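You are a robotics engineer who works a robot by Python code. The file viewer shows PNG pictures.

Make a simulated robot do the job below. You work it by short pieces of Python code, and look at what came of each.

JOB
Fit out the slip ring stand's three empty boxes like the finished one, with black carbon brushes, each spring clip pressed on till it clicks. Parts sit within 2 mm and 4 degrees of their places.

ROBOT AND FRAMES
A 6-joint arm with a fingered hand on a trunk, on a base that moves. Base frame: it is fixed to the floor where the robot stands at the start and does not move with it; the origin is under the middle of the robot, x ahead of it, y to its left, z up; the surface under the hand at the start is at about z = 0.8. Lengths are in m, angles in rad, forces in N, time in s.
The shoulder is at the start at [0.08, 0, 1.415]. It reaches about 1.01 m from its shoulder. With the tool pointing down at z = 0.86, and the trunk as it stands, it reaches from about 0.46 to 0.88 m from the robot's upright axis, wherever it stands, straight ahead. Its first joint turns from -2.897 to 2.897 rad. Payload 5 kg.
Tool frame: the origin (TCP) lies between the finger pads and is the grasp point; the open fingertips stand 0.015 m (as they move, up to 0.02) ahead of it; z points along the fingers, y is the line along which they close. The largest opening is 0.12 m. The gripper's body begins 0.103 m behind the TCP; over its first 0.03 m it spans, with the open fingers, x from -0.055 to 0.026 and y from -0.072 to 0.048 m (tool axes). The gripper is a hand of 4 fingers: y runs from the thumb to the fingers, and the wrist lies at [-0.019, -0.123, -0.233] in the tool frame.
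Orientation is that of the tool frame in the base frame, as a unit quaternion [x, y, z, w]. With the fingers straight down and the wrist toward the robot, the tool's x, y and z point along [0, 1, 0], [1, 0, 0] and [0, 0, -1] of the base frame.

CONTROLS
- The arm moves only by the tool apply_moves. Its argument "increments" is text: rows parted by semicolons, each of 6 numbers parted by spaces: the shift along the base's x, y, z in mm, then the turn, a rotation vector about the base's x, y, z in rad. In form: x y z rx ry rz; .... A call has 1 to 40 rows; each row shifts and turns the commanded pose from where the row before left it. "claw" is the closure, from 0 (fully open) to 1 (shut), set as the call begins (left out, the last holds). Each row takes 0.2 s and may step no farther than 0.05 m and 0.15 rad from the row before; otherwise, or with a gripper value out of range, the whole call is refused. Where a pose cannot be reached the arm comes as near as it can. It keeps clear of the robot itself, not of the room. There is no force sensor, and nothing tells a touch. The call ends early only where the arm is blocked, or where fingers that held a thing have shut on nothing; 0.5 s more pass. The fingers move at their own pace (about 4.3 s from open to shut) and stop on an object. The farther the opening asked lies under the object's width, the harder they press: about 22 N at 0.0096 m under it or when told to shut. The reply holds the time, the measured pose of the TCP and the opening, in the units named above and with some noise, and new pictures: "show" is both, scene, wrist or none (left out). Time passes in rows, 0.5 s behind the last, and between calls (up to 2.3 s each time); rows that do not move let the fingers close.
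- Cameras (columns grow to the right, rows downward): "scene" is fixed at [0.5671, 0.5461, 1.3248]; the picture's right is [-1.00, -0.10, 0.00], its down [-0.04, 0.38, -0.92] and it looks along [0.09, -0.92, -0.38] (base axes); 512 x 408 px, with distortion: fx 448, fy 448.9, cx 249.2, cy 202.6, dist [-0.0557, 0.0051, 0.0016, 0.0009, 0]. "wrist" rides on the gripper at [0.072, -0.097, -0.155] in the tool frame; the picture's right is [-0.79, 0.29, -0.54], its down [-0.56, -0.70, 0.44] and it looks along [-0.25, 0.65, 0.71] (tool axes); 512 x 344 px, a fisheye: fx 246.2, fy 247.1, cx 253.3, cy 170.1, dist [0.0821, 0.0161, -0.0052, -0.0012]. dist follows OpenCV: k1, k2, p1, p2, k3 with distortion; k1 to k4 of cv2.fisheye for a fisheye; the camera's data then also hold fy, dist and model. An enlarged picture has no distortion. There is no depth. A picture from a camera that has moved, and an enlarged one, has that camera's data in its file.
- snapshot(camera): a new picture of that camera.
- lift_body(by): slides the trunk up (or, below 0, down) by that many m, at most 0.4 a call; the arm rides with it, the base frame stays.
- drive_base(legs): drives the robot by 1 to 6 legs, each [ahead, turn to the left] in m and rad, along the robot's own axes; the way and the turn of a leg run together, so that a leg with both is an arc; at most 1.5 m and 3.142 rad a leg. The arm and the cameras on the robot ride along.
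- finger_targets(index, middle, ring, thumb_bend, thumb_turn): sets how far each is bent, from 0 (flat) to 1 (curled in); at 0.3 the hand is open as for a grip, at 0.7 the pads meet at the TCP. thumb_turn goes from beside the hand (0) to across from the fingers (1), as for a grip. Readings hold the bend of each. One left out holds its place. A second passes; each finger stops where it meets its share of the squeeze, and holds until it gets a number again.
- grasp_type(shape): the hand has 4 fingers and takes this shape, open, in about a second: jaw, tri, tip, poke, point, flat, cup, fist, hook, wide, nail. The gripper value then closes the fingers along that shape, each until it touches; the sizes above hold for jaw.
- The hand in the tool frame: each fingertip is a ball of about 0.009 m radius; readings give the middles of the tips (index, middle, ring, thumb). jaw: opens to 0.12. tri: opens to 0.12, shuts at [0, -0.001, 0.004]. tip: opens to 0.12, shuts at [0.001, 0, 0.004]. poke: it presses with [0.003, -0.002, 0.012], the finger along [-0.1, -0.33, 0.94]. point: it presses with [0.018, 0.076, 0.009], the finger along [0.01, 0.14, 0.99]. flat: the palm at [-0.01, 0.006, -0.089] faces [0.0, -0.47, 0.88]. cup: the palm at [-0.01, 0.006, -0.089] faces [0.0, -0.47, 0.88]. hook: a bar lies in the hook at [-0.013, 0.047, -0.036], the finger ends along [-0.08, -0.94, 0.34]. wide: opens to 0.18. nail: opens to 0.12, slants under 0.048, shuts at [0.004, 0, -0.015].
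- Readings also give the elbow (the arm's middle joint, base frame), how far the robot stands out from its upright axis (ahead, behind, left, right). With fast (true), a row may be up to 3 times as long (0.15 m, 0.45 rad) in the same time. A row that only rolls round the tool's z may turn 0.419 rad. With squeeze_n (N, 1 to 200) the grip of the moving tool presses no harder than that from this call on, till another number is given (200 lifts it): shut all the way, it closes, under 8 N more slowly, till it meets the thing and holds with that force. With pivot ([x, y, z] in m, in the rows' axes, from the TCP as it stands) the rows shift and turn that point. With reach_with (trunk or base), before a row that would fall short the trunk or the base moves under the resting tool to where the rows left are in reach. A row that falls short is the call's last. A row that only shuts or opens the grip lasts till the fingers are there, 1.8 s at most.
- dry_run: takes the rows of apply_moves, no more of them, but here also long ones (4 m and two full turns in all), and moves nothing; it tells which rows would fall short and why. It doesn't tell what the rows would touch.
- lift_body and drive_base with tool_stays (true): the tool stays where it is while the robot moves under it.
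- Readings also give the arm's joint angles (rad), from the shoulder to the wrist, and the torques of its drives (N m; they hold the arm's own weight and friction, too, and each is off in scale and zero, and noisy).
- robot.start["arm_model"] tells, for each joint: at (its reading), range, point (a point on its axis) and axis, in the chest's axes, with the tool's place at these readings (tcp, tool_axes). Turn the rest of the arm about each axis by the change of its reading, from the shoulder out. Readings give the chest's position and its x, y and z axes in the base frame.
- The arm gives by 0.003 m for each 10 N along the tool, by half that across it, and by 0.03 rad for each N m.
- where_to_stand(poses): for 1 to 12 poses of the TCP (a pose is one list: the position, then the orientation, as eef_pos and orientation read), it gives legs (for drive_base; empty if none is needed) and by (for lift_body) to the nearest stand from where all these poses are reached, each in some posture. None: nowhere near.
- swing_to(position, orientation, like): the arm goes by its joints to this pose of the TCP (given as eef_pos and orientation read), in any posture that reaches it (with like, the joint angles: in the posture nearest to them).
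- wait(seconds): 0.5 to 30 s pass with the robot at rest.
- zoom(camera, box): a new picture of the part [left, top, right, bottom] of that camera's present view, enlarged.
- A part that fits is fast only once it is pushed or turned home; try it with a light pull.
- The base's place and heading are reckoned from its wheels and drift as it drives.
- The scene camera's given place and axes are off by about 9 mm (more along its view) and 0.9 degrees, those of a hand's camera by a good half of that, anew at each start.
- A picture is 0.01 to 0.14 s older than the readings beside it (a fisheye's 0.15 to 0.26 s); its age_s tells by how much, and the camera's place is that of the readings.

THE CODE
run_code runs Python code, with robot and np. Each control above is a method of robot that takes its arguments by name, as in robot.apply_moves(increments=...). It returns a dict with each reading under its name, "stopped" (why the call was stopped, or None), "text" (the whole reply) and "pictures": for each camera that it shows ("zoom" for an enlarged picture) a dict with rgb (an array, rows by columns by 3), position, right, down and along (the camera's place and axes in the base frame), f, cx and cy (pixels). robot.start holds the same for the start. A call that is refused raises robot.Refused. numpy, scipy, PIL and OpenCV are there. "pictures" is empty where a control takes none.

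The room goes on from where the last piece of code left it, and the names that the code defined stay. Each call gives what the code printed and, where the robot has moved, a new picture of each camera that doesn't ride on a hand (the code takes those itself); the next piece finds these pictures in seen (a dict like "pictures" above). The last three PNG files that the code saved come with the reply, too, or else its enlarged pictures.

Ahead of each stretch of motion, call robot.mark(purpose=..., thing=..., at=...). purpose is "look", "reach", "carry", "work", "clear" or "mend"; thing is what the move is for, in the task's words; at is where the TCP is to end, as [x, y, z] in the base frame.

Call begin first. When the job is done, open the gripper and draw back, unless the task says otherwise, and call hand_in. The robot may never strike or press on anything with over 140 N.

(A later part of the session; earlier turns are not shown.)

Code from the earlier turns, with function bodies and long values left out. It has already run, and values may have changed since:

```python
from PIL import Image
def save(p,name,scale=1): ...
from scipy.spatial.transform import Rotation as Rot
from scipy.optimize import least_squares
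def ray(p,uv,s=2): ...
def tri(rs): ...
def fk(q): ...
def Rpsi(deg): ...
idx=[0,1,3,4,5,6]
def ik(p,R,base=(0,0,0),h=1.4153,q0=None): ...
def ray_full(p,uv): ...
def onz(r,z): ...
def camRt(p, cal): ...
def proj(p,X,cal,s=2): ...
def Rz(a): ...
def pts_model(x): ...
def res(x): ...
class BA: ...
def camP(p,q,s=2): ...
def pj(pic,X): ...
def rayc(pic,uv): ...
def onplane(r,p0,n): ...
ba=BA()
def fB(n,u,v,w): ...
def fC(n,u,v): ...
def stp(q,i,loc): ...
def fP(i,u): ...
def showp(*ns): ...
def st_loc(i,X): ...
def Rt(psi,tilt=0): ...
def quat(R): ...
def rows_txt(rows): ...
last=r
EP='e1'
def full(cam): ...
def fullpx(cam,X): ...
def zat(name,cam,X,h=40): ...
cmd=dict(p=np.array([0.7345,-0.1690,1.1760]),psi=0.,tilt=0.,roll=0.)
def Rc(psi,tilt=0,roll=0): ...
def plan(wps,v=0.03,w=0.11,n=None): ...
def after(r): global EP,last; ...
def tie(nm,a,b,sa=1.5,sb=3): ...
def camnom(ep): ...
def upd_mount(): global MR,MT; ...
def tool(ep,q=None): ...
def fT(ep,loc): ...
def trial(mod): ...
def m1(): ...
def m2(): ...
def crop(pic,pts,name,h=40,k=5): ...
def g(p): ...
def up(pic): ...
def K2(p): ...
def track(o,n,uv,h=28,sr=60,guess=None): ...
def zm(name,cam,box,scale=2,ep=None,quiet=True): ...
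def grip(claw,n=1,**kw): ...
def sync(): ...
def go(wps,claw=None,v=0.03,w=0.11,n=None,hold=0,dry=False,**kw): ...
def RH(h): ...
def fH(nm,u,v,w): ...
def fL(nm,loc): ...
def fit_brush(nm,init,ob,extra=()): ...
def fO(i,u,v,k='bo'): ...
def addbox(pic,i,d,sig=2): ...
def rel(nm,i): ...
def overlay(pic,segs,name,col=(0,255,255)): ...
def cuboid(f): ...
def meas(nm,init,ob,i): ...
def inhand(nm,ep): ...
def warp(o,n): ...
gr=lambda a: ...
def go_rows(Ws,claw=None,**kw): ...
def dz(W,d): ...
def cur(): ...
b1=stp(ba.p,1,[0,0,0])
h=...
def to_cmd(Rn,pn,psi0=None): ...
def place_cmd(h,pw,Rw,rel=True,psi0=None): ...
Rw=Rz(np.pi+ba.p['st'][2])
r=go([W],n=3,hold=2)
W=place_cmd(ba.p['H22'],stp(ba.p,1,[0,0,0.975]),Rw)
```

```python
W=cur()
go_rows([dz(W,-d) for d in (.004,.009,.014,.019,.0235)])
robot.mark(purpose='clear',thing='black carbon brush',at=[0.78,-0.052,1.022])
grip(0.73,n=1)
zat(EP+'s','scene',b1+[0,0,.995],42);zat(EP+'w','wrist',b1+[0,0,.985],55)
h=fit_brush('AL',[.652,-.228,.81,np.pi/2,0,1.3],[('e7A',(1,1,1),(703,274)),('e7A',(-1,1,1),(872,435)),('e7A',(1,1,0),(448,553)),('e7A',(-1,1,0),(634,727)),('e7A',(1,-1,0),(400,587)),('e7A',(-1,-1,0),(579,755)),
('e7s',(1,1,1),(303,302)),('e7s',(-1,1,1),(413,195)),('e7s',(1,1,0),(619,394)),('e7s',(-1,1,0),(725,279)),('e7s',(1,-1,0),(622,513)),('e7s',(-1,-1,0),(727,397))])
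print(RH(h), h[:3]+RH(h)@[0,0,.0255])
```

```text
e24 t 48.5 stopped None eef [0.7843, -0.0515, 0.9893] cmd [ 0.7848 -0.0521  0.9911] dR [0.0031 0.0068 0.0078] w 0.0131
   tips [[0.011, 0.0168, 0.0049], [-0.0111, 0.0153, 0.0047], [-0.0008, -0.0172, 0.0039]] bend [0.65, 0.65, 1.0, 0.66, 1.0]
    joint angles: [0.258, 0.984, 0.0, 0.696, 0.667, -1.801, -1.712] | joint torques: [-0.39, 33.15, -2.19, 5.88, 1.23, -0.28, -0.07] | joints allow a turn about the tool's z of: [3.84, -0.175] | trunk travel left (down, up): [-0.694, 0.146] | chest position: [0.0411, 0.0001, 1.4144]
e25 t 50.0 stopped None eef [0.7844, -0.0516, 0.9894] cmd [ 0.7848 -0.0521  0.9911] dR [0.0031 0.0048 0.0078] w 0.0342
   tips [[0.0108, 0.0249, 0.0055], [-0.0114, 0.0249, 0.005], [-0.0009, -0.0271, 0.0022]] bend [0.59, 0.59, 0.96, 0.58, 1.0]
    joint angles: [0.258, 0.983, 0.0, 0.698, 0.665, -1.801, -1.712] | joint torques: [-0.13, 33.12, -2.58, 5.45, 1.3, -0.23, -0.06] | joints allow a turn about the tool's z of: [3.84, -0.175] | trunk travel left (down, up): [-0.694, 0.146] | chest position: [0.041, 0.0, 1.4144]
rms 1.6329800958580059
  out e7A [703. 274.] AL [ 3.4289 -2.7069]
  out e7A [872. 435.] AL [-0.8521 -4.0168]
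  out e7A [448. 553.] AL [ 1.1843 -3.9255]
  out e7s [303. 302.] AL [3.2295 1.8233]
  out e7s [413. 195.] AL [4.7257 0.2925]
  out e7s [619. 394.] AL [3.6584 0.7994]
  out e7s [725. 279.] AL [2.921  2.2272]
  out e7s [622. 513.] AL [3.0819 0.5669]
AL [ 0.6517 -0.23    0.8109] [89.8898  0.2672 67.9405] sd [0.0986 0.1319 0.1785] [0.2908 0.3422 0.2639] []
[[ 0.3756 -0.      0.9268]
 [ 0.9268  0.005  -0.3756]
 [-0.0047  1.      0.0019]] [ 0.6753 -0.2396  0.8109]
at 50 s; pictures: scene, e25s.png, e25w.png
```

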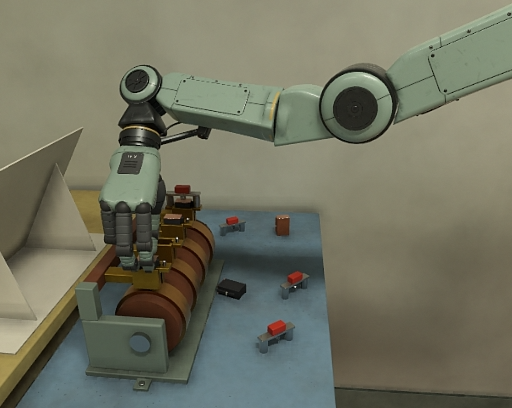

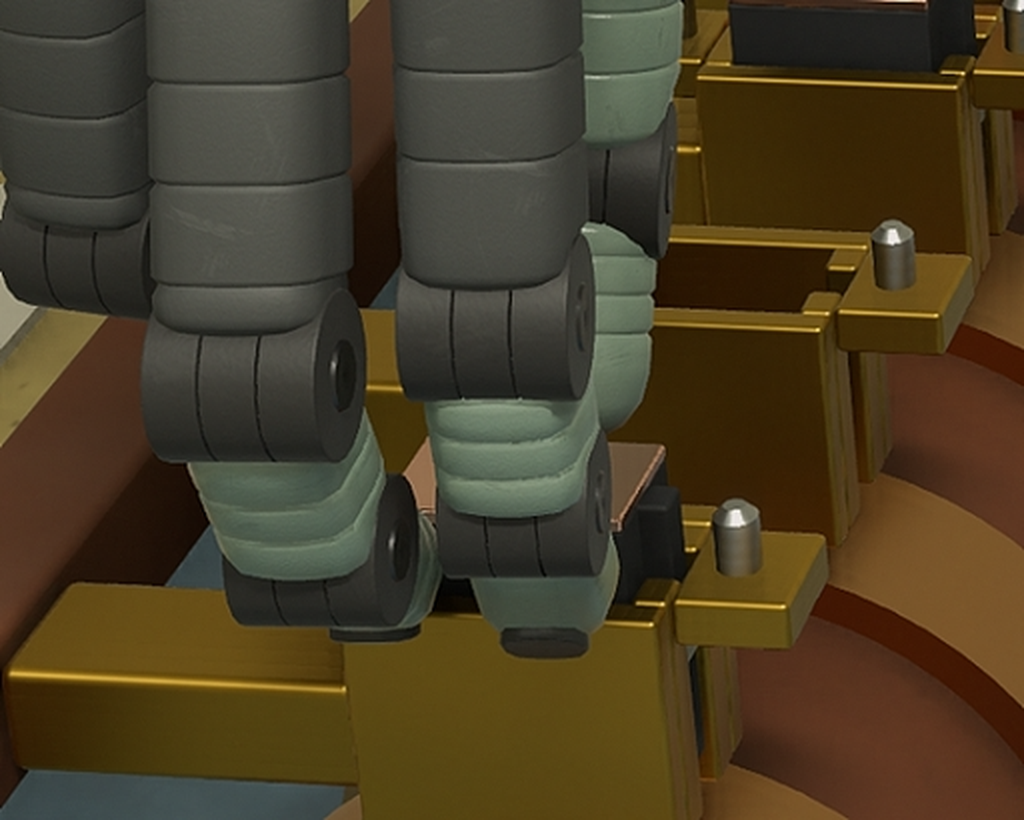

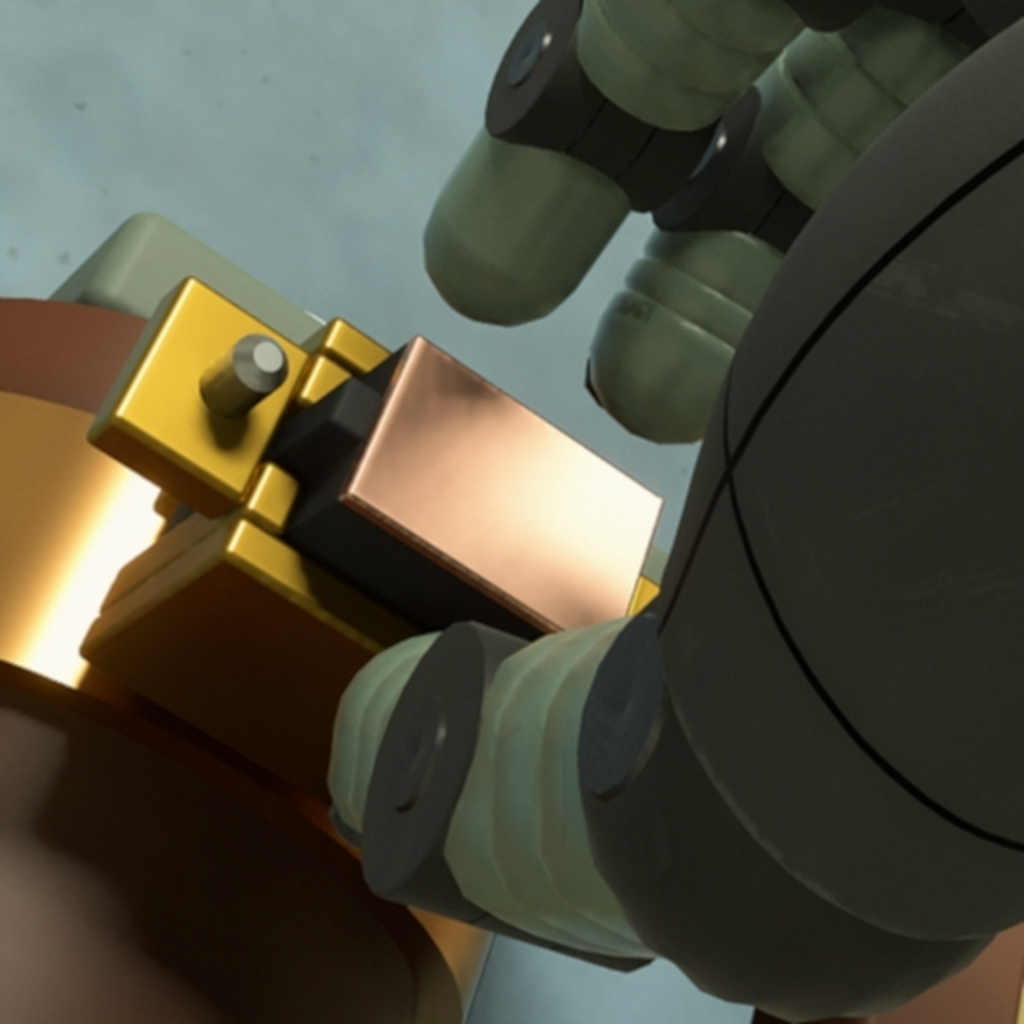

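```python
def caps(a,b,r,n=4): return [np.r_[np.array(a)*(1-s)+np.array(b)*s,r] for s in np.linspace(0,1,n)]
def handmodel(shape,wd):
    e=(wd-0.035)/2;H={}
    xi=0.002 if shape=='tip' else 0.011
    H['index']=caps((xi+.002,.039+e*.9,-.011),(xi+.005,.045+e*.6,-.037),.0125)+caps((xi+.005,.045+e*.6,-.037),(.016,.035,-.095),.013)
    H['itip']=[np.array([xi,.027+e,.005,.009])];H['ttip']=[np.array([0,-.028-e,.004,.009])]
    H['thumb']=caps((0,-.04-e*.8,-.018),(0,-.047-e*.4,-.059),.014)+caps((0,-.047-e*.4,-.059),(.003,-.03,-.11),.019)
    H['ring']=caps((-.033,.03,-.042),(-.033,-.005,-.042),.0135)+caps((-.033,.03,-.042),(-.033,.035,-.095),.013)
    if shape=='tip': H['mid']=caps((-.012,.035,-.035),(-.012,-.003,-.035),.0135)
    else: H['mid']=caps((-.012,.045+e,-.008),(-.012,.057+e*.6,-.038),.0125);H['mtip']=[np.array([-.012,.027+e,.005,.009])]
    H['palm']=sum([caps((x_,.025,-.1),(x_*.8-.004,-.05,-.135),.021,5) for x_ in (-.04,-.015,.009)],[])
    H['flange']=caps((-.019,-.08,-.172),(-.019,-.123,-.233),.045)
    H['cam']=[np.array([.072,-.111,-.176,.022])]+caps((.01,-.09,-.16),(.072,-.111,-.176),.011)
    return {k:np.array(v) for k,v in H.items()}
def sdbox(Pn,c,hs,a=0):
    d=np.abs((Pn-c)@Rz(a))-hs;return np.linalg.norm(np.maximum(d,0),axis=1)+np.minimum(d.max(1),0)
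ONTABLE=['a','b','c'];CLIPPED=[4]
def world(Pn):
    q=ba.p;zt=q['zt'][0];L=(Pn-stp(q,1,[0,0,0]))@Rz(q['st'][2]);D={}
    D['table']=sdbox(Pn,[.7,-.2,zt-.03],[.22,.5,.03])
    rr=np.hypot(L[:,0],L[:,2]-.876)-.06;yy=np.abs(L[:,1]+.12)-.16;D['drum']=np.hypot(np.maximum(rr,0),np.maximum(yy,0))+np.minimum(np.maximum(rr,yy),0)
    D['base']=sdbox(L,[.013,-.12,zt+.005],[.083,.19,.006]);D['bar']=sdbox(L,[.07,-.12,.95],[.015,.18,.03])
    D['ends']=np.minimum(sdbox(L,[.02,.052,.85],[.062,.01,.05]),sdbox(L,[.02,-.292,.85],[.062,.01,.05]))
    for i in range(1,5): D[f'box{i}']=sdbox(L,[0,-.08*(i-1),.96],[.037,.015,.025])
    for i in CLIPPED: D[f'clip{i}']=np.minimum(sdbox(L,[0,-.08*(i-1),.987],[.036,.008,.015]),sdbox(L,[0,-.08*(i-1),1.008],[.016,.008,.007]))
    for n in ONTABLE: D[n]=np.minimum(sdbox(Pn,np.r_[q[n][:2],zt+.014],[.036,.008,.0145],q[n][2]),sdbox(Pn,np.r_[q[n][:2],zt+.035],[.016,.008,.007],q[n][2]))
    D['brown']=sdbox(Pn,[.578,-.523,zt+.025],[.021,.012,.026],.1);D['wall']=Pn[:,1]+.66
    return D
def check(Q,shape,wd,lim=.012,q0=None):
    H=handmodel(shape,wd);qq=np.array(last['joint angles']) if q0 is None else q0
    for w_ in Q:
        w_=np.r_[w_,np.zeros(6-len(w_))];R=Rc(*w_[3:]);out=[]
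        qq,e=ik(w_[:3],R,(0.041,0,0),1.4144,qq);pts=fk(qq)[2];o=np.array([.041,0,1.4144])
        S={k:np.c_[v[:,:3]@R.T+w_[:3],v[:,3]] for k,v in H.items()};S['fore']=np.array(caps(pts[3]+o,pts[5]+o,.05,8))
        for k,v in S.items():
            for n,d in world(v[:,:3]).items():
                m=(d-v[:,3]).min()
                if m<lim: out.append(f'{k}-{n}:{m*1000:.0f}')
        print(w_.round(3),qq[idx].round(2),round(e,3) or '',' '.join(out))
    return qq
print([k for k in last if k not in('pictures','text')])
if 'joint angles' not in last: last['joint angles']=last.get('joint_angles')
PIN=np.array([0.001,-0.0005,0.0045])
def atpinch(G,psi,tilt,roll=0): return np.r_[np.array(G)-Rc(psi,tilt,roll)@PIN,psi,tilt,roll]
h=ba.p['AL'];G1=h[:3]+RH(h)@[.0023,0,.028];G1[2]=ba.p['zt'][0]+.0099
G2=np.array([.635,-.19,G1[2]])
check([atpinch(G1+[0,0,z],68,tl) for tl in(-25,-32) for z in (.15,.1,.05,.02,0)]+[atpinch(G1*(1-s)+G2*s,68*(1-s*s),-32) for s in (.3,.6,.8,1)]+[atpinch(G2,0,tl) for tl in (-10,15,40)]+[atpinch(G2+[0,0,.024],ps,-50) for ps in (0,30,60)],'tip',.047)
```

```text
['stopped', 't', 'eef_pos', 'orientation', 'width', 'shape', 'bend', 'fingertips', 'joint angles', 'joint torques', 'elbow', "joints allow a turn about the tool's z of", 'trunk travel left (down, up)', 'robot x, y, heading', 'stands out', 'chest position', 'chest axes']
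[  0.678  -0.238   0.966  68.    -25.      0.   ] [ 0.64  0.47  1.56  0.74 -1.73 -1.73]  
[  0.678  -0.238   0.916  68.    -25.      0.   ] [ 0.64  0.44  1.46  0.73 -1.64 -1.82]  
[  0.678  -0.238   0.866  68.    -25.      0.   ] [ 0.64  0.42  1.35  0.73 -1.53 -1.91]  
[  0.678  -0.238   0.836  68.    -25.      0.   ] [ 0.64  0.41  1.26  0.73 -1.47 -1.97]  ring-drum:7
[  0.678  -0.238   0.816  68.    -25.      0.   ] [ 0.64  0.42  1.2   0.74 -1.43 -2.01]  index-table:10 itip-table:0 itip-base:11 ttip-table:2 ring-drum:7
[  0.677  -0.237   0.965  68.    -32.      0.   ] [ 0.65  0.4   1.64  0.77 -1.65 -1.81]  
[  0.677  -0.237   0.915  68.    -32.      0.   ] [ 0.65  0.37  1.54  0.76 -1.56 -1.9 ]  
[  0.677  -0.237   0.865  68.    -32.      0.   ] [ 0.65  0.35  1.42  0.77 -1.46 -1.99]  
[  0.677  -0.237   0.835  68.    -32.      0.   ] [ 0.65  0.34  1.34  0.78 -1.39 -2.05]  
[  0.677  -0.237   0.815  68.    -32.      0.   ] [ 0.65  0.35  1.28  0.79 -1.35 -2.1 ]  index-table:9 itip-table:-0 itip-base:11 ttip-table:2
[  0.664  -0.223   0.815  61.88  -32.      0.   ] [ 0.62  0.25  1.41  0.75 -1.29 -1.97]  index-table:9 itip-table:-0 ttip-table:2
[  0.652  -0.208   0.815  43.52  -32.      0.   ] [ 0.53  0.11  1.6   0.55 -1.08 -1.58]  index-table:9 itip-table:-0 ttip-table:2
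[  0.644  -0.198   0.815  24.48  -32.      0.   ] [ 0.39  0.04  1.69  0.19 -0.92 -1.06]  index-table:9 itip-table:-0 ttip-table:2
[  0.636  -0.188   0.815   0.    -32.      0.   ] [ 0.21  0.05  1.68 -0.36 -0.97 -0.31]  index-table:9 itip-table:-0 ttip-table:2
[  0.636  -0.19    0.816   0.    -10.      0.   ] [ 0.41  0.12  1.67  0.12 -1.13 -0.48]  itip-table:0 ttip-table:2
[ 0.636 -0.192  0.815  0.    15.     0.   ] [ 0.61  0.24  1.46  0.56 -1.3  -0.56]  itip-table:1 ttip-table:1
[ 0.636 -0.194  0.814  0.    40.     0.   ] [ 0.74  0.41  1.05  0.92 -1.4  -0.64]  index-table:11 itip-table:1 ttip-table:1 thumb-b:9 ring-table:10
[  0.636  -0.187   0.839   0.    -50.      0.   ] [ 0.05  0.03  1.64 -0.79 -0.95 -0.14]  
[  0.634  -0.187   0.839  30.    -50.      0.   ] [ 0.31 -0.1   1.78  0.06 -0.65 -1.18]  
[  0.633  -0.188   0.839  60.    -50.      0.   ] [ 0.6  -0.02  1.69  0.85 -1.04 -2.16]
at 50 s; pictures: none, as the robot has not moved
```

```python
r=go([[0.782,-0.054,1.018,89,-3,-1],[0.76,-0.075,1.03,87,-8,0]],v=0.02)
robot.mark(purpose='mend',thing='fallen carbon brush',at=[float(v) for v in atpinch(G1,68,-28)[:3]])
r=robot.grasp_type(shape='tip');after(r)
wps=[[0.675,-0.19,0.99,74,-24,0],atpinch(G1+[-.012,.004,.07],68,-28),atpinch(G1+[0,0,.024],68,-28)]
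check(plan(wps,v=.02)[1][::2],'tip',.08)
r=go(wps,claw=0.6,v=0.02,hold=2)
if r: zat(EP+'w','wrist',G1+[0,0,.008],58);zat(EP+'s','scene',G1+[0,0,.025],38)
```

```text
e26 t 51.4 stopped None eef [0.7577, -0.0748, 1.0284] cmd [ 0.76  -0.075  1.03 ] dR [ 0.0031 -0.0026  0.0065] w 0.0343
   tips [[0.0108, 0.0249, 0.0055], [-0.0114, 0.0249, 0.005], [-0.0009, -0.0271, 0.0022]] bend [0.59, 0.59, 0.95, 0.58, 1.0]
    joint angles: [0.309, 0.813, 0.0, 1.166, 0.714, -1.932, -1.599] | joint torques: [-0.09, 30.25, -2.25, 5.66, 1.16, 0.18, -0.06] | joints allow a turn about the tool's z of: [3.142, -0.175] | trunk travel left (down, up): [-0.694, 0.146] | chest position: [0.0392, -0.0008, 1.4147]
e27 t 52.3 stopped None eef [0.7581, -0.0749, 1.0279] cmd [ 0.76  -0.075  1.03 ] dR [0.0014 0.0014 0.0043] w 0.1111
   tips [[0.0006, 0.0655, 0.0038], [-0.0126, -0.0056, -0.0525], [0.0005, -0.0681, 0.0028]] bend [0.31, 0.91, 0.95, 0.33, 0.97]
    joint angles: [0.307, 0.815, 0.0, 1.159, 0.712, -1.934, -1.6] | joint torques: [-0.29, 30.15, -1.72, 5.83, 1.19, 0.17, -0.06] | trunk travel left (down, up): [-0.694, 0.146] | chest position: [0.0394, -0.0008, 1.4147]
[ 0.76  -0.075  1.03  87.    -8.     0.   ] [ 0.31  0.82  1.16  0.71 -1.93 -1.59]  
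[  0.744  -0.094   1.029  84.968 -10.81    0.   ] [ 0.35  0.75  1.29  0.73 -1.94 -1.59]  
[  0.715  -0.128   1.022  81.183 -15.915   0.   ] [ 0.43  0.63  1.48  0.75 -1.93 -1.6 ]  
[  0.692  -0.158   1.011  77.804 -20.138   0.   ] [ 0.5   0.55  1.59  0.76 -1.9  -1.63]  
[  0.677  -0.183   0.995  74.874 -23.248   0.   ] [ 0.56  0.48  1.64  0.77 -1.85 -1.68]  
[  0.672  -0.203   0.974  72.211 -25.323   0.   ] [ 0.6   0.44  1.63  0.76 -1.78 -1.73]  
[  0.668  -0.22    0.937  69.609 -27.029   0.   ] [ 0.63  0.39  1.59  0.75 -1.68 -1.8 ]  
[  0.666  -0.232   0.896  68.085 -27.951   0.   ] [ 0.65  0.36  1.5   0.75 -1.58 -1.88]  
[  0.671  -0.237   0.858  68.    -28.      0.   ] [ 0.65  0.37  1.39  0.75 -1.5  -1.96]  
[  0.678  -0.237   0.84   68.    -28.      0.   ] [ 0.64  0.38  1.31  0.75 -1.45 -1.99]  ring-drum:11
e28 t 56.7 stopped None eef [0.6771, -0.2381, 0.8368] cmd [ 0.6775 -0.2374  0.8395] dR [-0.0001  0.0057  0.0064] w 0.0481
   tips [[-0.0004, 0.0328, 0.0044], [-0.0121, -0.0045, -0.0553], [0.0001, -0.0343, 0.0024]] bend [0.53, 0.93, 0.95, 0.54, 1.0]
    joint angles: [0.639, 0.389, 0.0, 1.297, 0.749, -1.449, -2.0] | joint torques: [-0.1, 22.83, -1.35, 6.72, 1.52, 0.42, -0.12] | joints allow a turn about the tool's z of: [1.396, -1.396] | trunk travel left (down, up): [-0.694, 0.146] | chest position: [0.0393, -0.0008, 1.4147]
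at 57 s; pictures: scene, e28w.png, e28s.png
```

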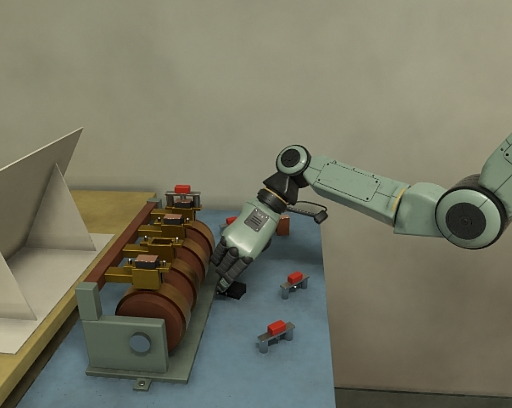

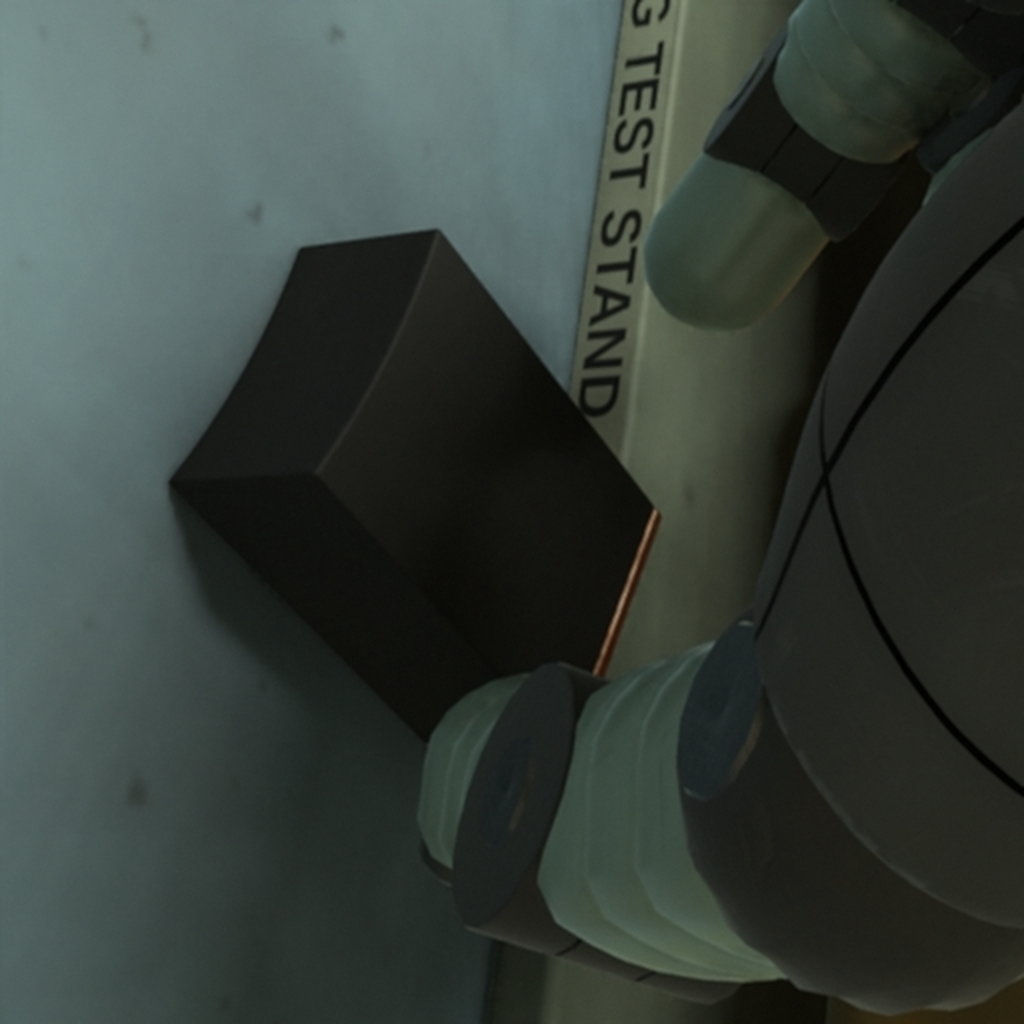

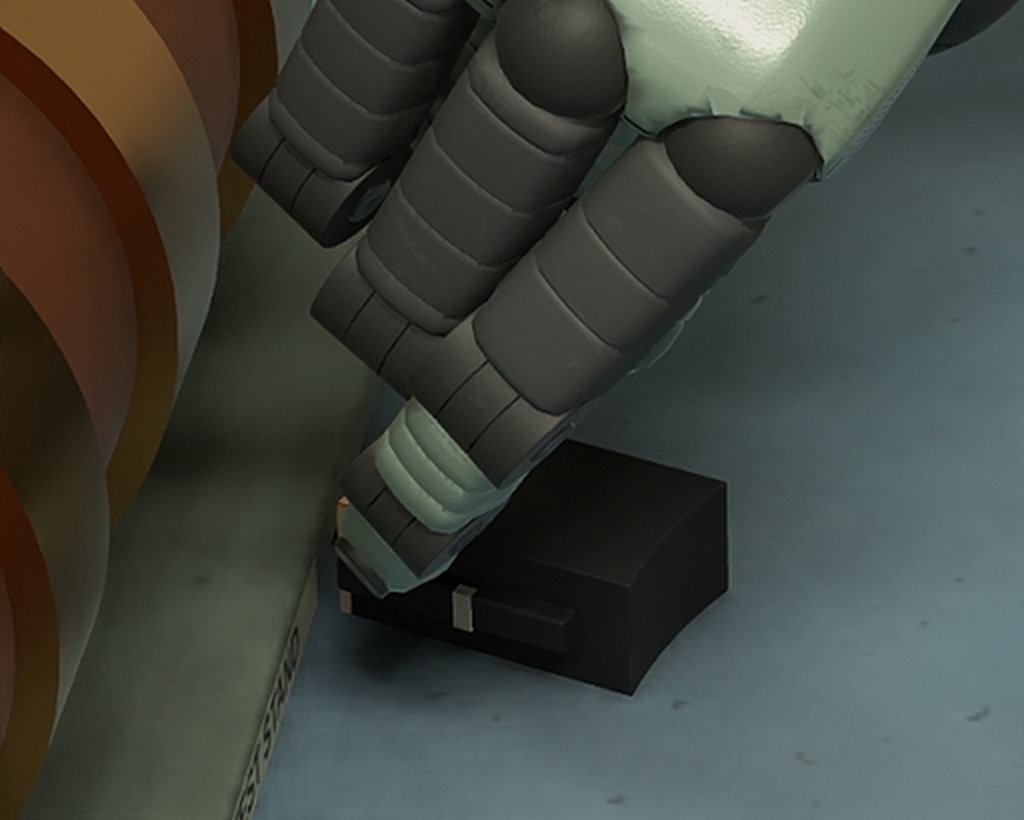

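```python
for s_,uv in [((1,1,0),(438,229)),((1,-1,0),(299,249)),((-1,-1,0),(168,482)),((-1,1,0),(317,474)),((1,1,1),(661,515))]: ba.add('e28w',uv,fH('AL',*s_),1.5,'AL')
for s_,uv in [((1,1,0),(631,584)),((1,-1,0),(632,696)),((-1,-1,0),(728,591)),((-1,1,0),(727,481))]: ba.add('e28s',uv,fH('AL',*s_),1.5,'AL')
ft=last['fingertips'];ba.add('e28w',(722,252),fT('e28',ft[0]),7,'tip')
ba.solve(show=2.5);showp('w','e28','AL','zt');R,t=tool(EP,ba.p);print(t,cmd['p'])
h=ba.p['AL']
for i in (0,3): print(RH(h).T@(t+R@ft[i]-h[:3])*1000)
print('rib',[RH(h).T@(onz(rayc('e7s',uv),z)-h[:3])*1000 for uv,z in (((549,432),h[2]+.003),((549,466),h[2]-.003))])
G1=h[:3]+RH(h)@[.0023,0,.028];G1[2]=ba.p['zt'][0]+.0099
d=G1-(t+R@[0,-0.0007,0.0044]);print(d)
W=np.r_[cmd['p']+d,68,-28,0]
go_rows([dz(W,.016),dz(W,.009),dz(W,.003),W,W,W])
R,t=tool(EP);print('index ball',t+R@last['fingertips'][0])
zat(EP+'w','wrist',G1+[0,0,.005],58);zat(EP+'s','scene',G1+[0,0,.01],30)
```

```text
rms 0.6633451447567051
  out w1 [183. 449.] p1n [ 0.2873 -3.9981]
  out w1 [773. 606.] p3f [ 3.19   -2.5336]
  out e7b1 [402. 128.] pin [4.8267 1.9328]
w [ 0.0062  0.0033 -0.0179  0.0004  0.0048  0.0067] [0.0003 0.0003 0.0006 0.0013 0.0014 0.0013]
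e28 [ 0.      0.0002  0.0005  0.0011 -0.0016  0.0003] [0.0003 0.0003 0.0004 0.0015 0.0015 0.0013]
AL [ 0.652  -0.2306  0.8102  1.5704  0.0037  1.1868] [0.0002 0.0003 0.0005 0.0031 0.0038 0.0026]
zt [0.8005] [0.0005]
[ 0.6764 -0.2383  0.8376] [ 0.6775 -0.2374  0.8395]
[34.7205 23.8744 27.7563]
[-32.3887  25.2158  26.6533]
rib [array([19.7037,  3.0688,  9.2369]), array([19.2859, -2.9329,  9.6225])]
[ 0.0008  0.0007 -0.0234]
e29 t 58.0 stopped None eef [0.6775, -0.236, 0.8154] cmd [ 0.6783 -0.2367  0.8162] dR [-0.0025  0.0037  0.0056] w 0.0481
   tips [[-0.0004, 0.0328, 0.0044], [-0.0121, -0.0045, -0.0553], [0.0001, -0.0343, 0.0024]] bend [0.53, 0.93, 0.95, 0.54, 1.0]
    joint angles: [0.639, 0.389, 0.0, 1.229, 0.756, -1.4, -2.047] | joint torques: [-0.5, 19.69, -2.25, 5.66, 1.04, 0.06, -0.08] | joints allow a turn about the tool's z of: [1.396, -1.396] | trunk travel left (down, up): [-0.694, 0.146] | chest position: [0.0392, -0.0007, 1.4147]
index ball [ 0.6911 -0.2092  0.8118]
at 58 s; pictures: scene, e29w.png, e29s.png
```

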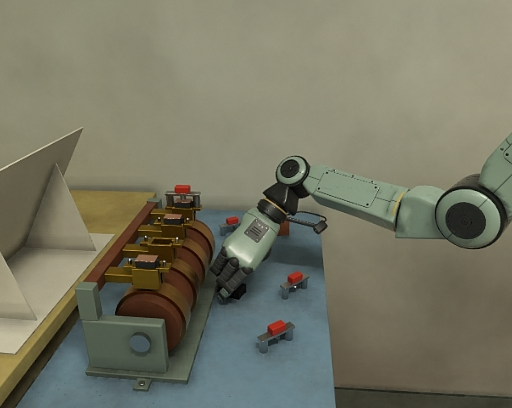

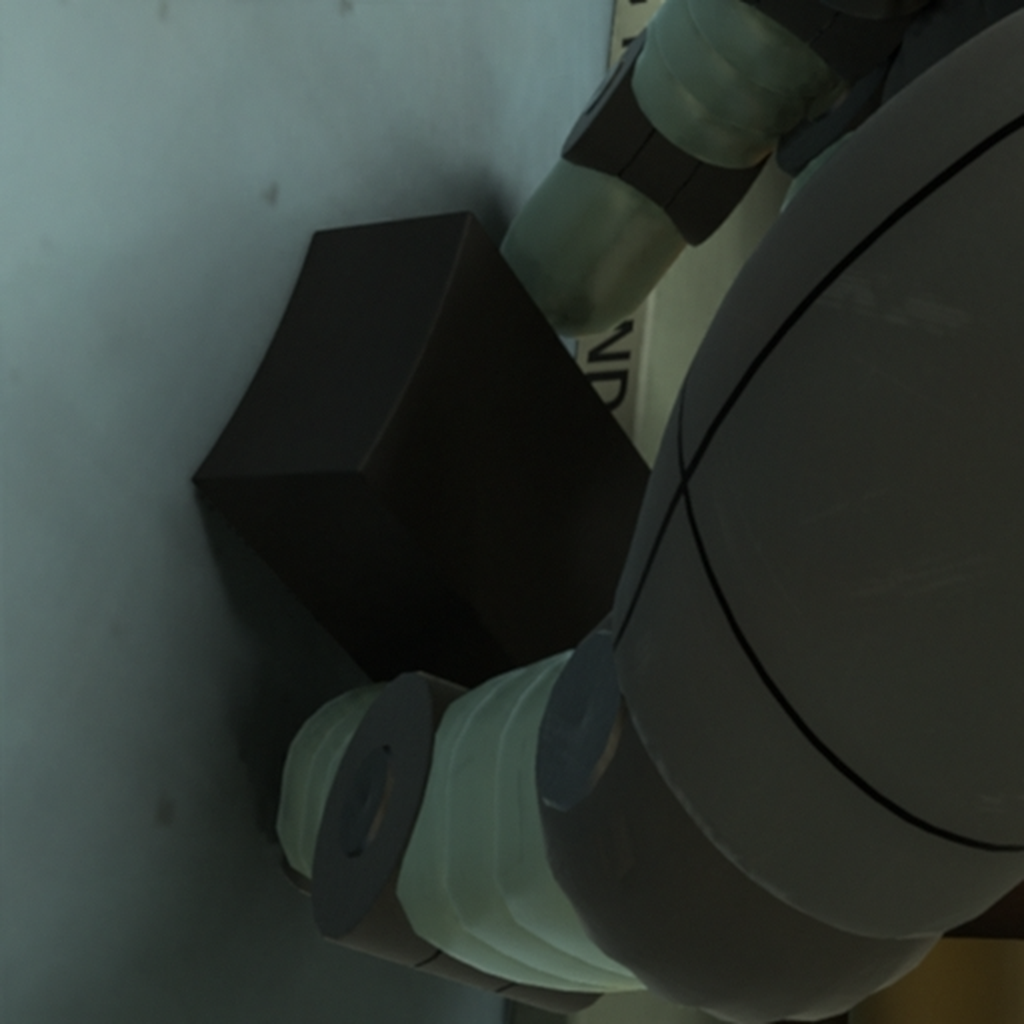

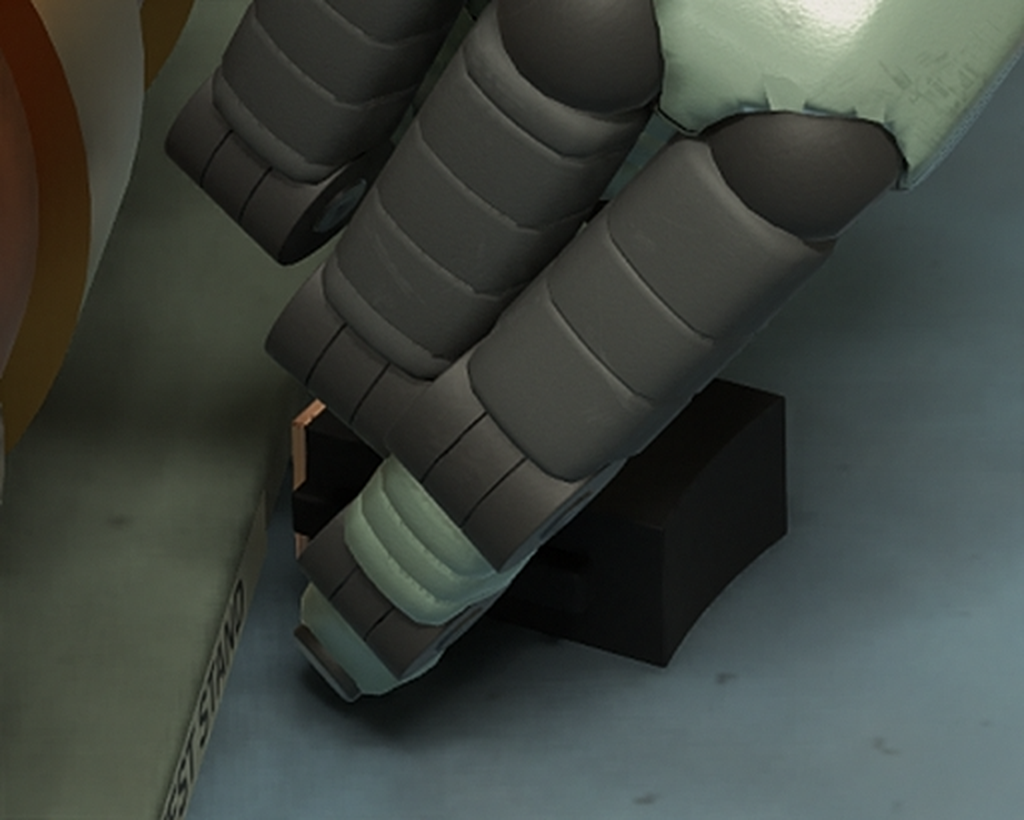

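```python
W=cur()
go_rows([dz(W,.0008)],claw=1.0,squeeze_n=7)
grip(1.0,n=1)
zat(EP+'w','wrist',G1+[0,0,.005],58)
W=cur();W2=W+[-.012,.007,.004,0,0,0]
r=go([W+[-.002,.001,.003,0,0,0],W2],n=3,hold=2)
zat(EP+'w','wrist',G1+[-.012,.007,.009],58);zat(EP+'s','scene',G1+[-.012,.007,.01],30)
```

```text
e30 t 59.7 stopped None eef [0.6773, -0.2359, 0.8158] cmd [ 0.6783 -0.2367  0.817 ] dR [0.0037 0.0049 0.0073] w 0.0335
   tips [[0.001, 0.0246, 0.0055], [-0.0107, -0.0039, -0.0611], [-0.0002, -0.025, 0.003]] bend [0.59, 0.96, 0.98, 0.59, 1.0]
    joint angles: [0.639, 0.389, 0.0, 1.229, 0.757, -1.401, -2.047] | joint torques: [-0.06, 20.86, -1.95, 5.68, 0.91, 0.33, -0.09] | joints allow a turn about the tool's z of: [1.396, -1.396] | trunk travel left (down, up): [-0.694, 0.146] | chest position: [0.0392, -0.0007, 1.4147]
e31 t 60.4 stopped None eef [0.6773, -0.2358, 0.8159] cmd [ 0.6783 -0.2367  0.817 ] dR [0.0037 0.0049 0.0073] w 0.033
   tips [[0.001, 0.0246, 0.0055], [-0.0116, -0.0048, -0.0674], [0.0001, -0.0263, 0.003]] bend [0.59, 1.0, 1.0, 0.59, 1.0]
    joint angles: [0.639, 0.389, 0.0, 1.23, 0.757, -1.401, -2.047] | joint torques: [0.38, 20.89, -1.9, 5.52, 0.9, 0.29, -0.14] | joints allow a turn about the tool's z of: [1.396, -1.396] | trunk travel left (down, up): [-0.694, 0.146] | chest position: [0.0392, -0.0007, 1.4147]
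e32 t 61.9 stopped None eef [0.6653, -0.2297, 0.8189] cmd [ 0.6663 -0.2297  0.821 ] dR [0.0021 0.0072 0.0068] w 0.0317
   tips [[0.001, 0.0246, 0.0055], [-0.0105, -0.0036, -0.0676], [0.0001, -0.0263, 0.003]] bend [0.59, 1.0, 1.0, 0.59, 1.0]
    joint angles: [0.641, 0.351, 0.0, 1.3, 0.752, -1.426, -2.026] | joint torques: [0.08, 21.93, -1.59, 6.08, 1.53, 0.36, -0.09] | joints allow a turn about the tool's z of: [1.396, -1.396] | trunk travel left (down, up): [-0.694, 0.146] | chest position: [0.0395, -0.0009, 1.4147]
at 62 s; pictures: scene, e31w.png, e32w.png, e32s.png
```

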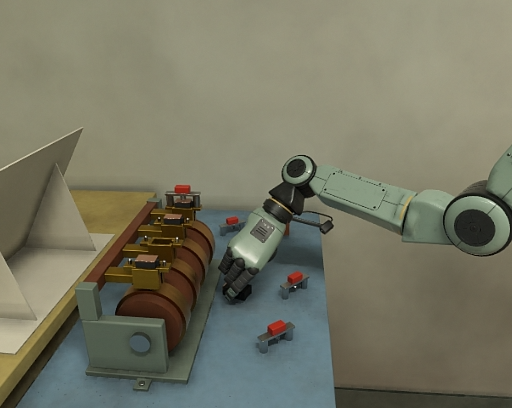

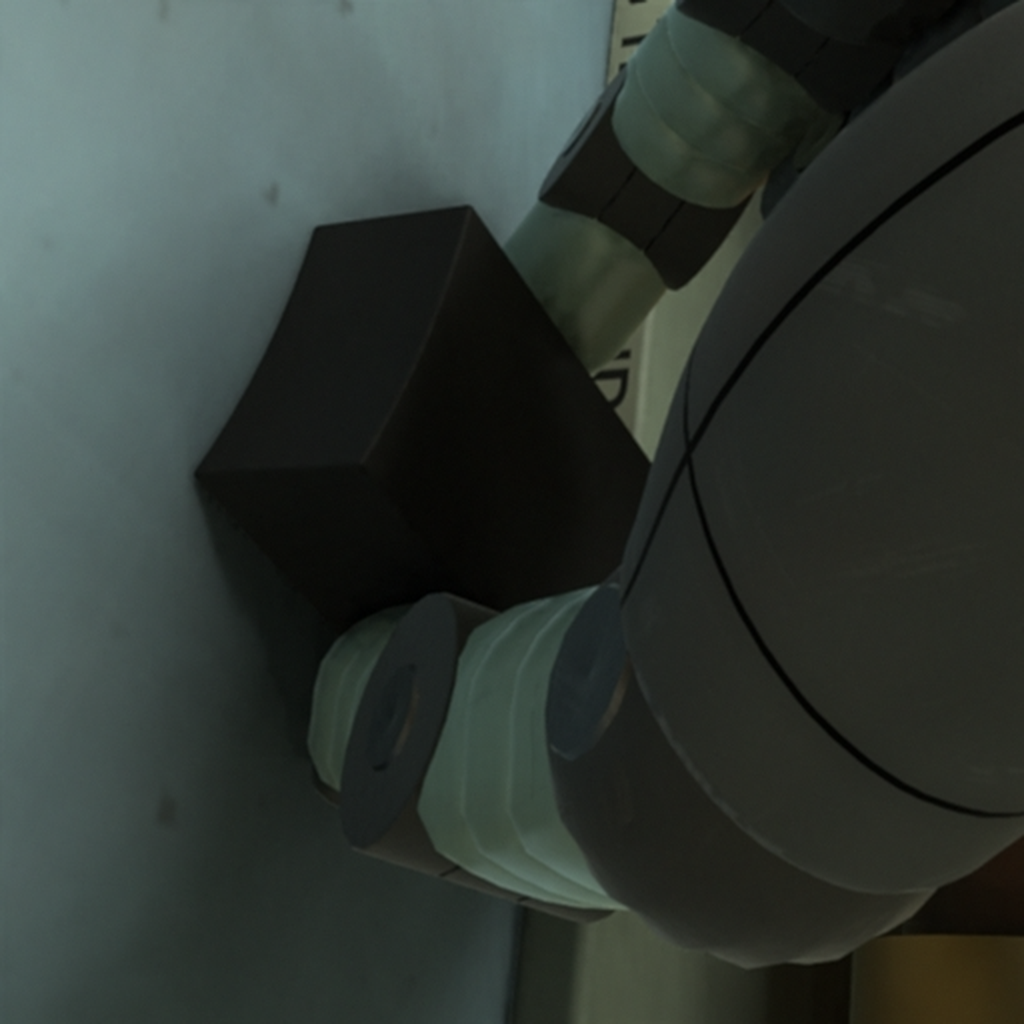

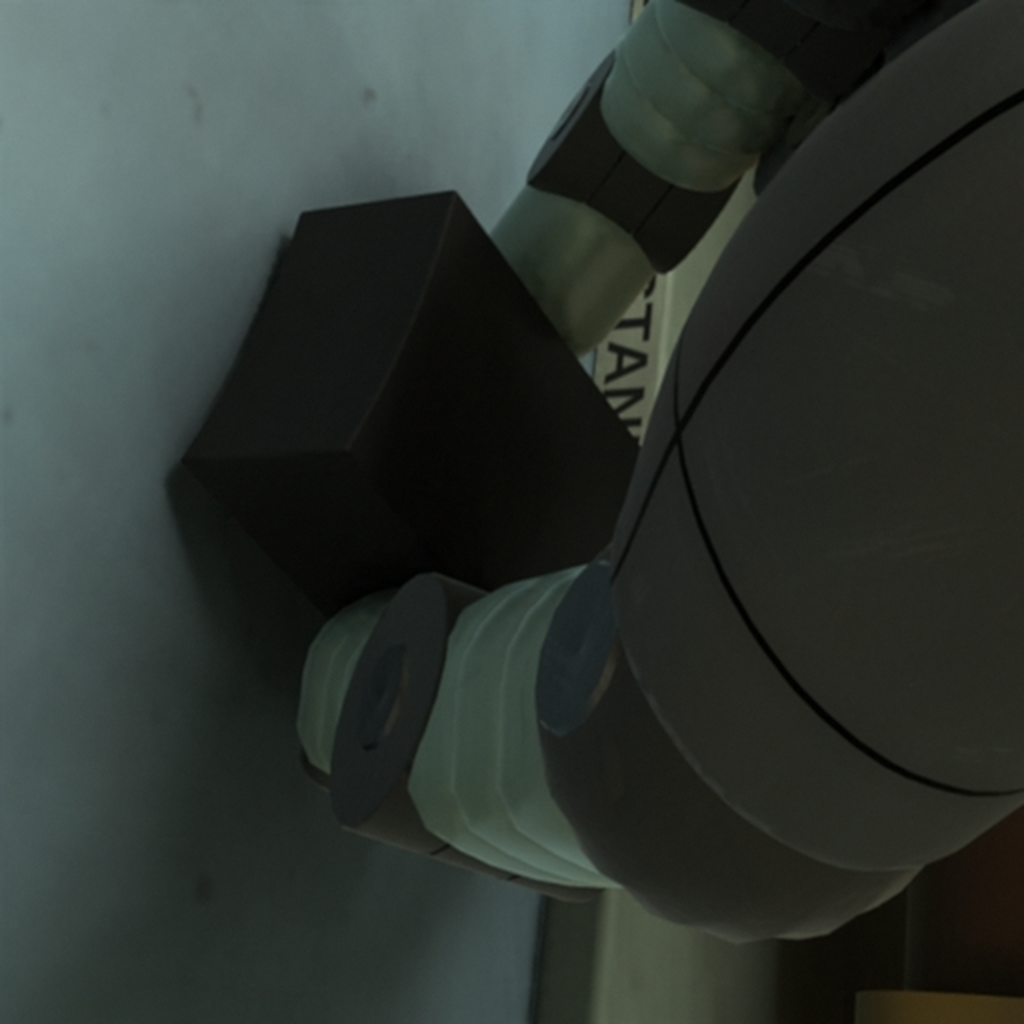

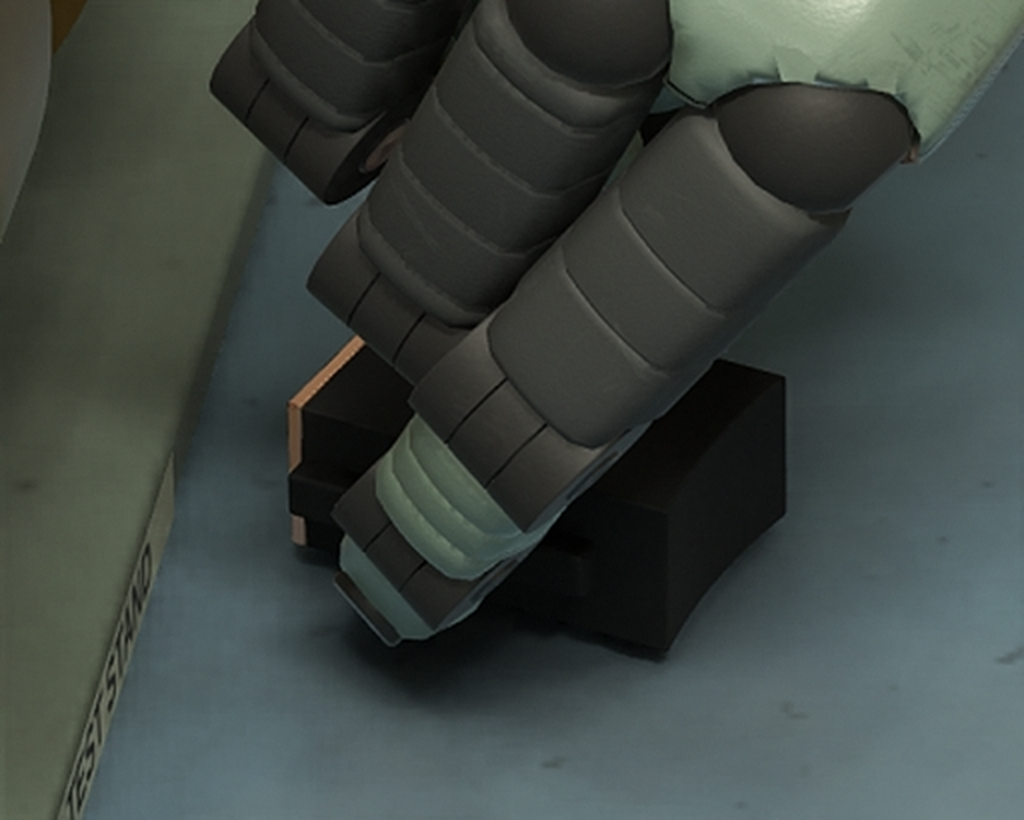

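```python
z0=cmd['p'][2]
wps=[[.652,-.208,z0+.002,46,-28,0],[.636,-.188,z0+.001,0,-28,0]]
r=go(wps,v=.012,w=.11,hold=2)
R,t=tool(EP);Gc=t+R@PIN
zat(EP+'w','wrist',Gc+[0,0,.005],58);zat(EP+'s','scene',Gc+[0,0,.012],36)
Image.fromarray(np.clip(np.dstack([gr(warp('e31w',EP+'w')),gr(warp('e32w',EP+'w')),gr(up(EP+'w'))])*2.2,0,255).astype('uint8')).save('cmp.png')
```

```text
e33 t 65.1 stopped None eef [0.6366, -0.1894, 0.8216] cmd [ 0.636 -0.188  0.822] dR [-0.0026 -0.0021  0.0034] w 0.0317
   tips [[0.0021, 0.0242, 0.0051], [-0.0113, -0.0031, -0.0693], [0.0001, -0.0263, 0.003]] bend [0.59, 1.0, 1.0, 0.6, 1.0]
    joint angles: [0.239, 0.059, 0.0, 1.698, -0.262, -1.007, -0.356] | joint torques: [0.24, 15.08, -1.57, 7.96, -0.45, 1.63, -0.22] | joints allow a turn about the tool's z of: [2.793, -2.793] | trunk travel left (down, up): [-0.694, 0.146] | chest position: [0.0394, -0.0008, 1.4147]
at 65 s; pictures: scene, e33w.png, e33s.png, cmp.png
```

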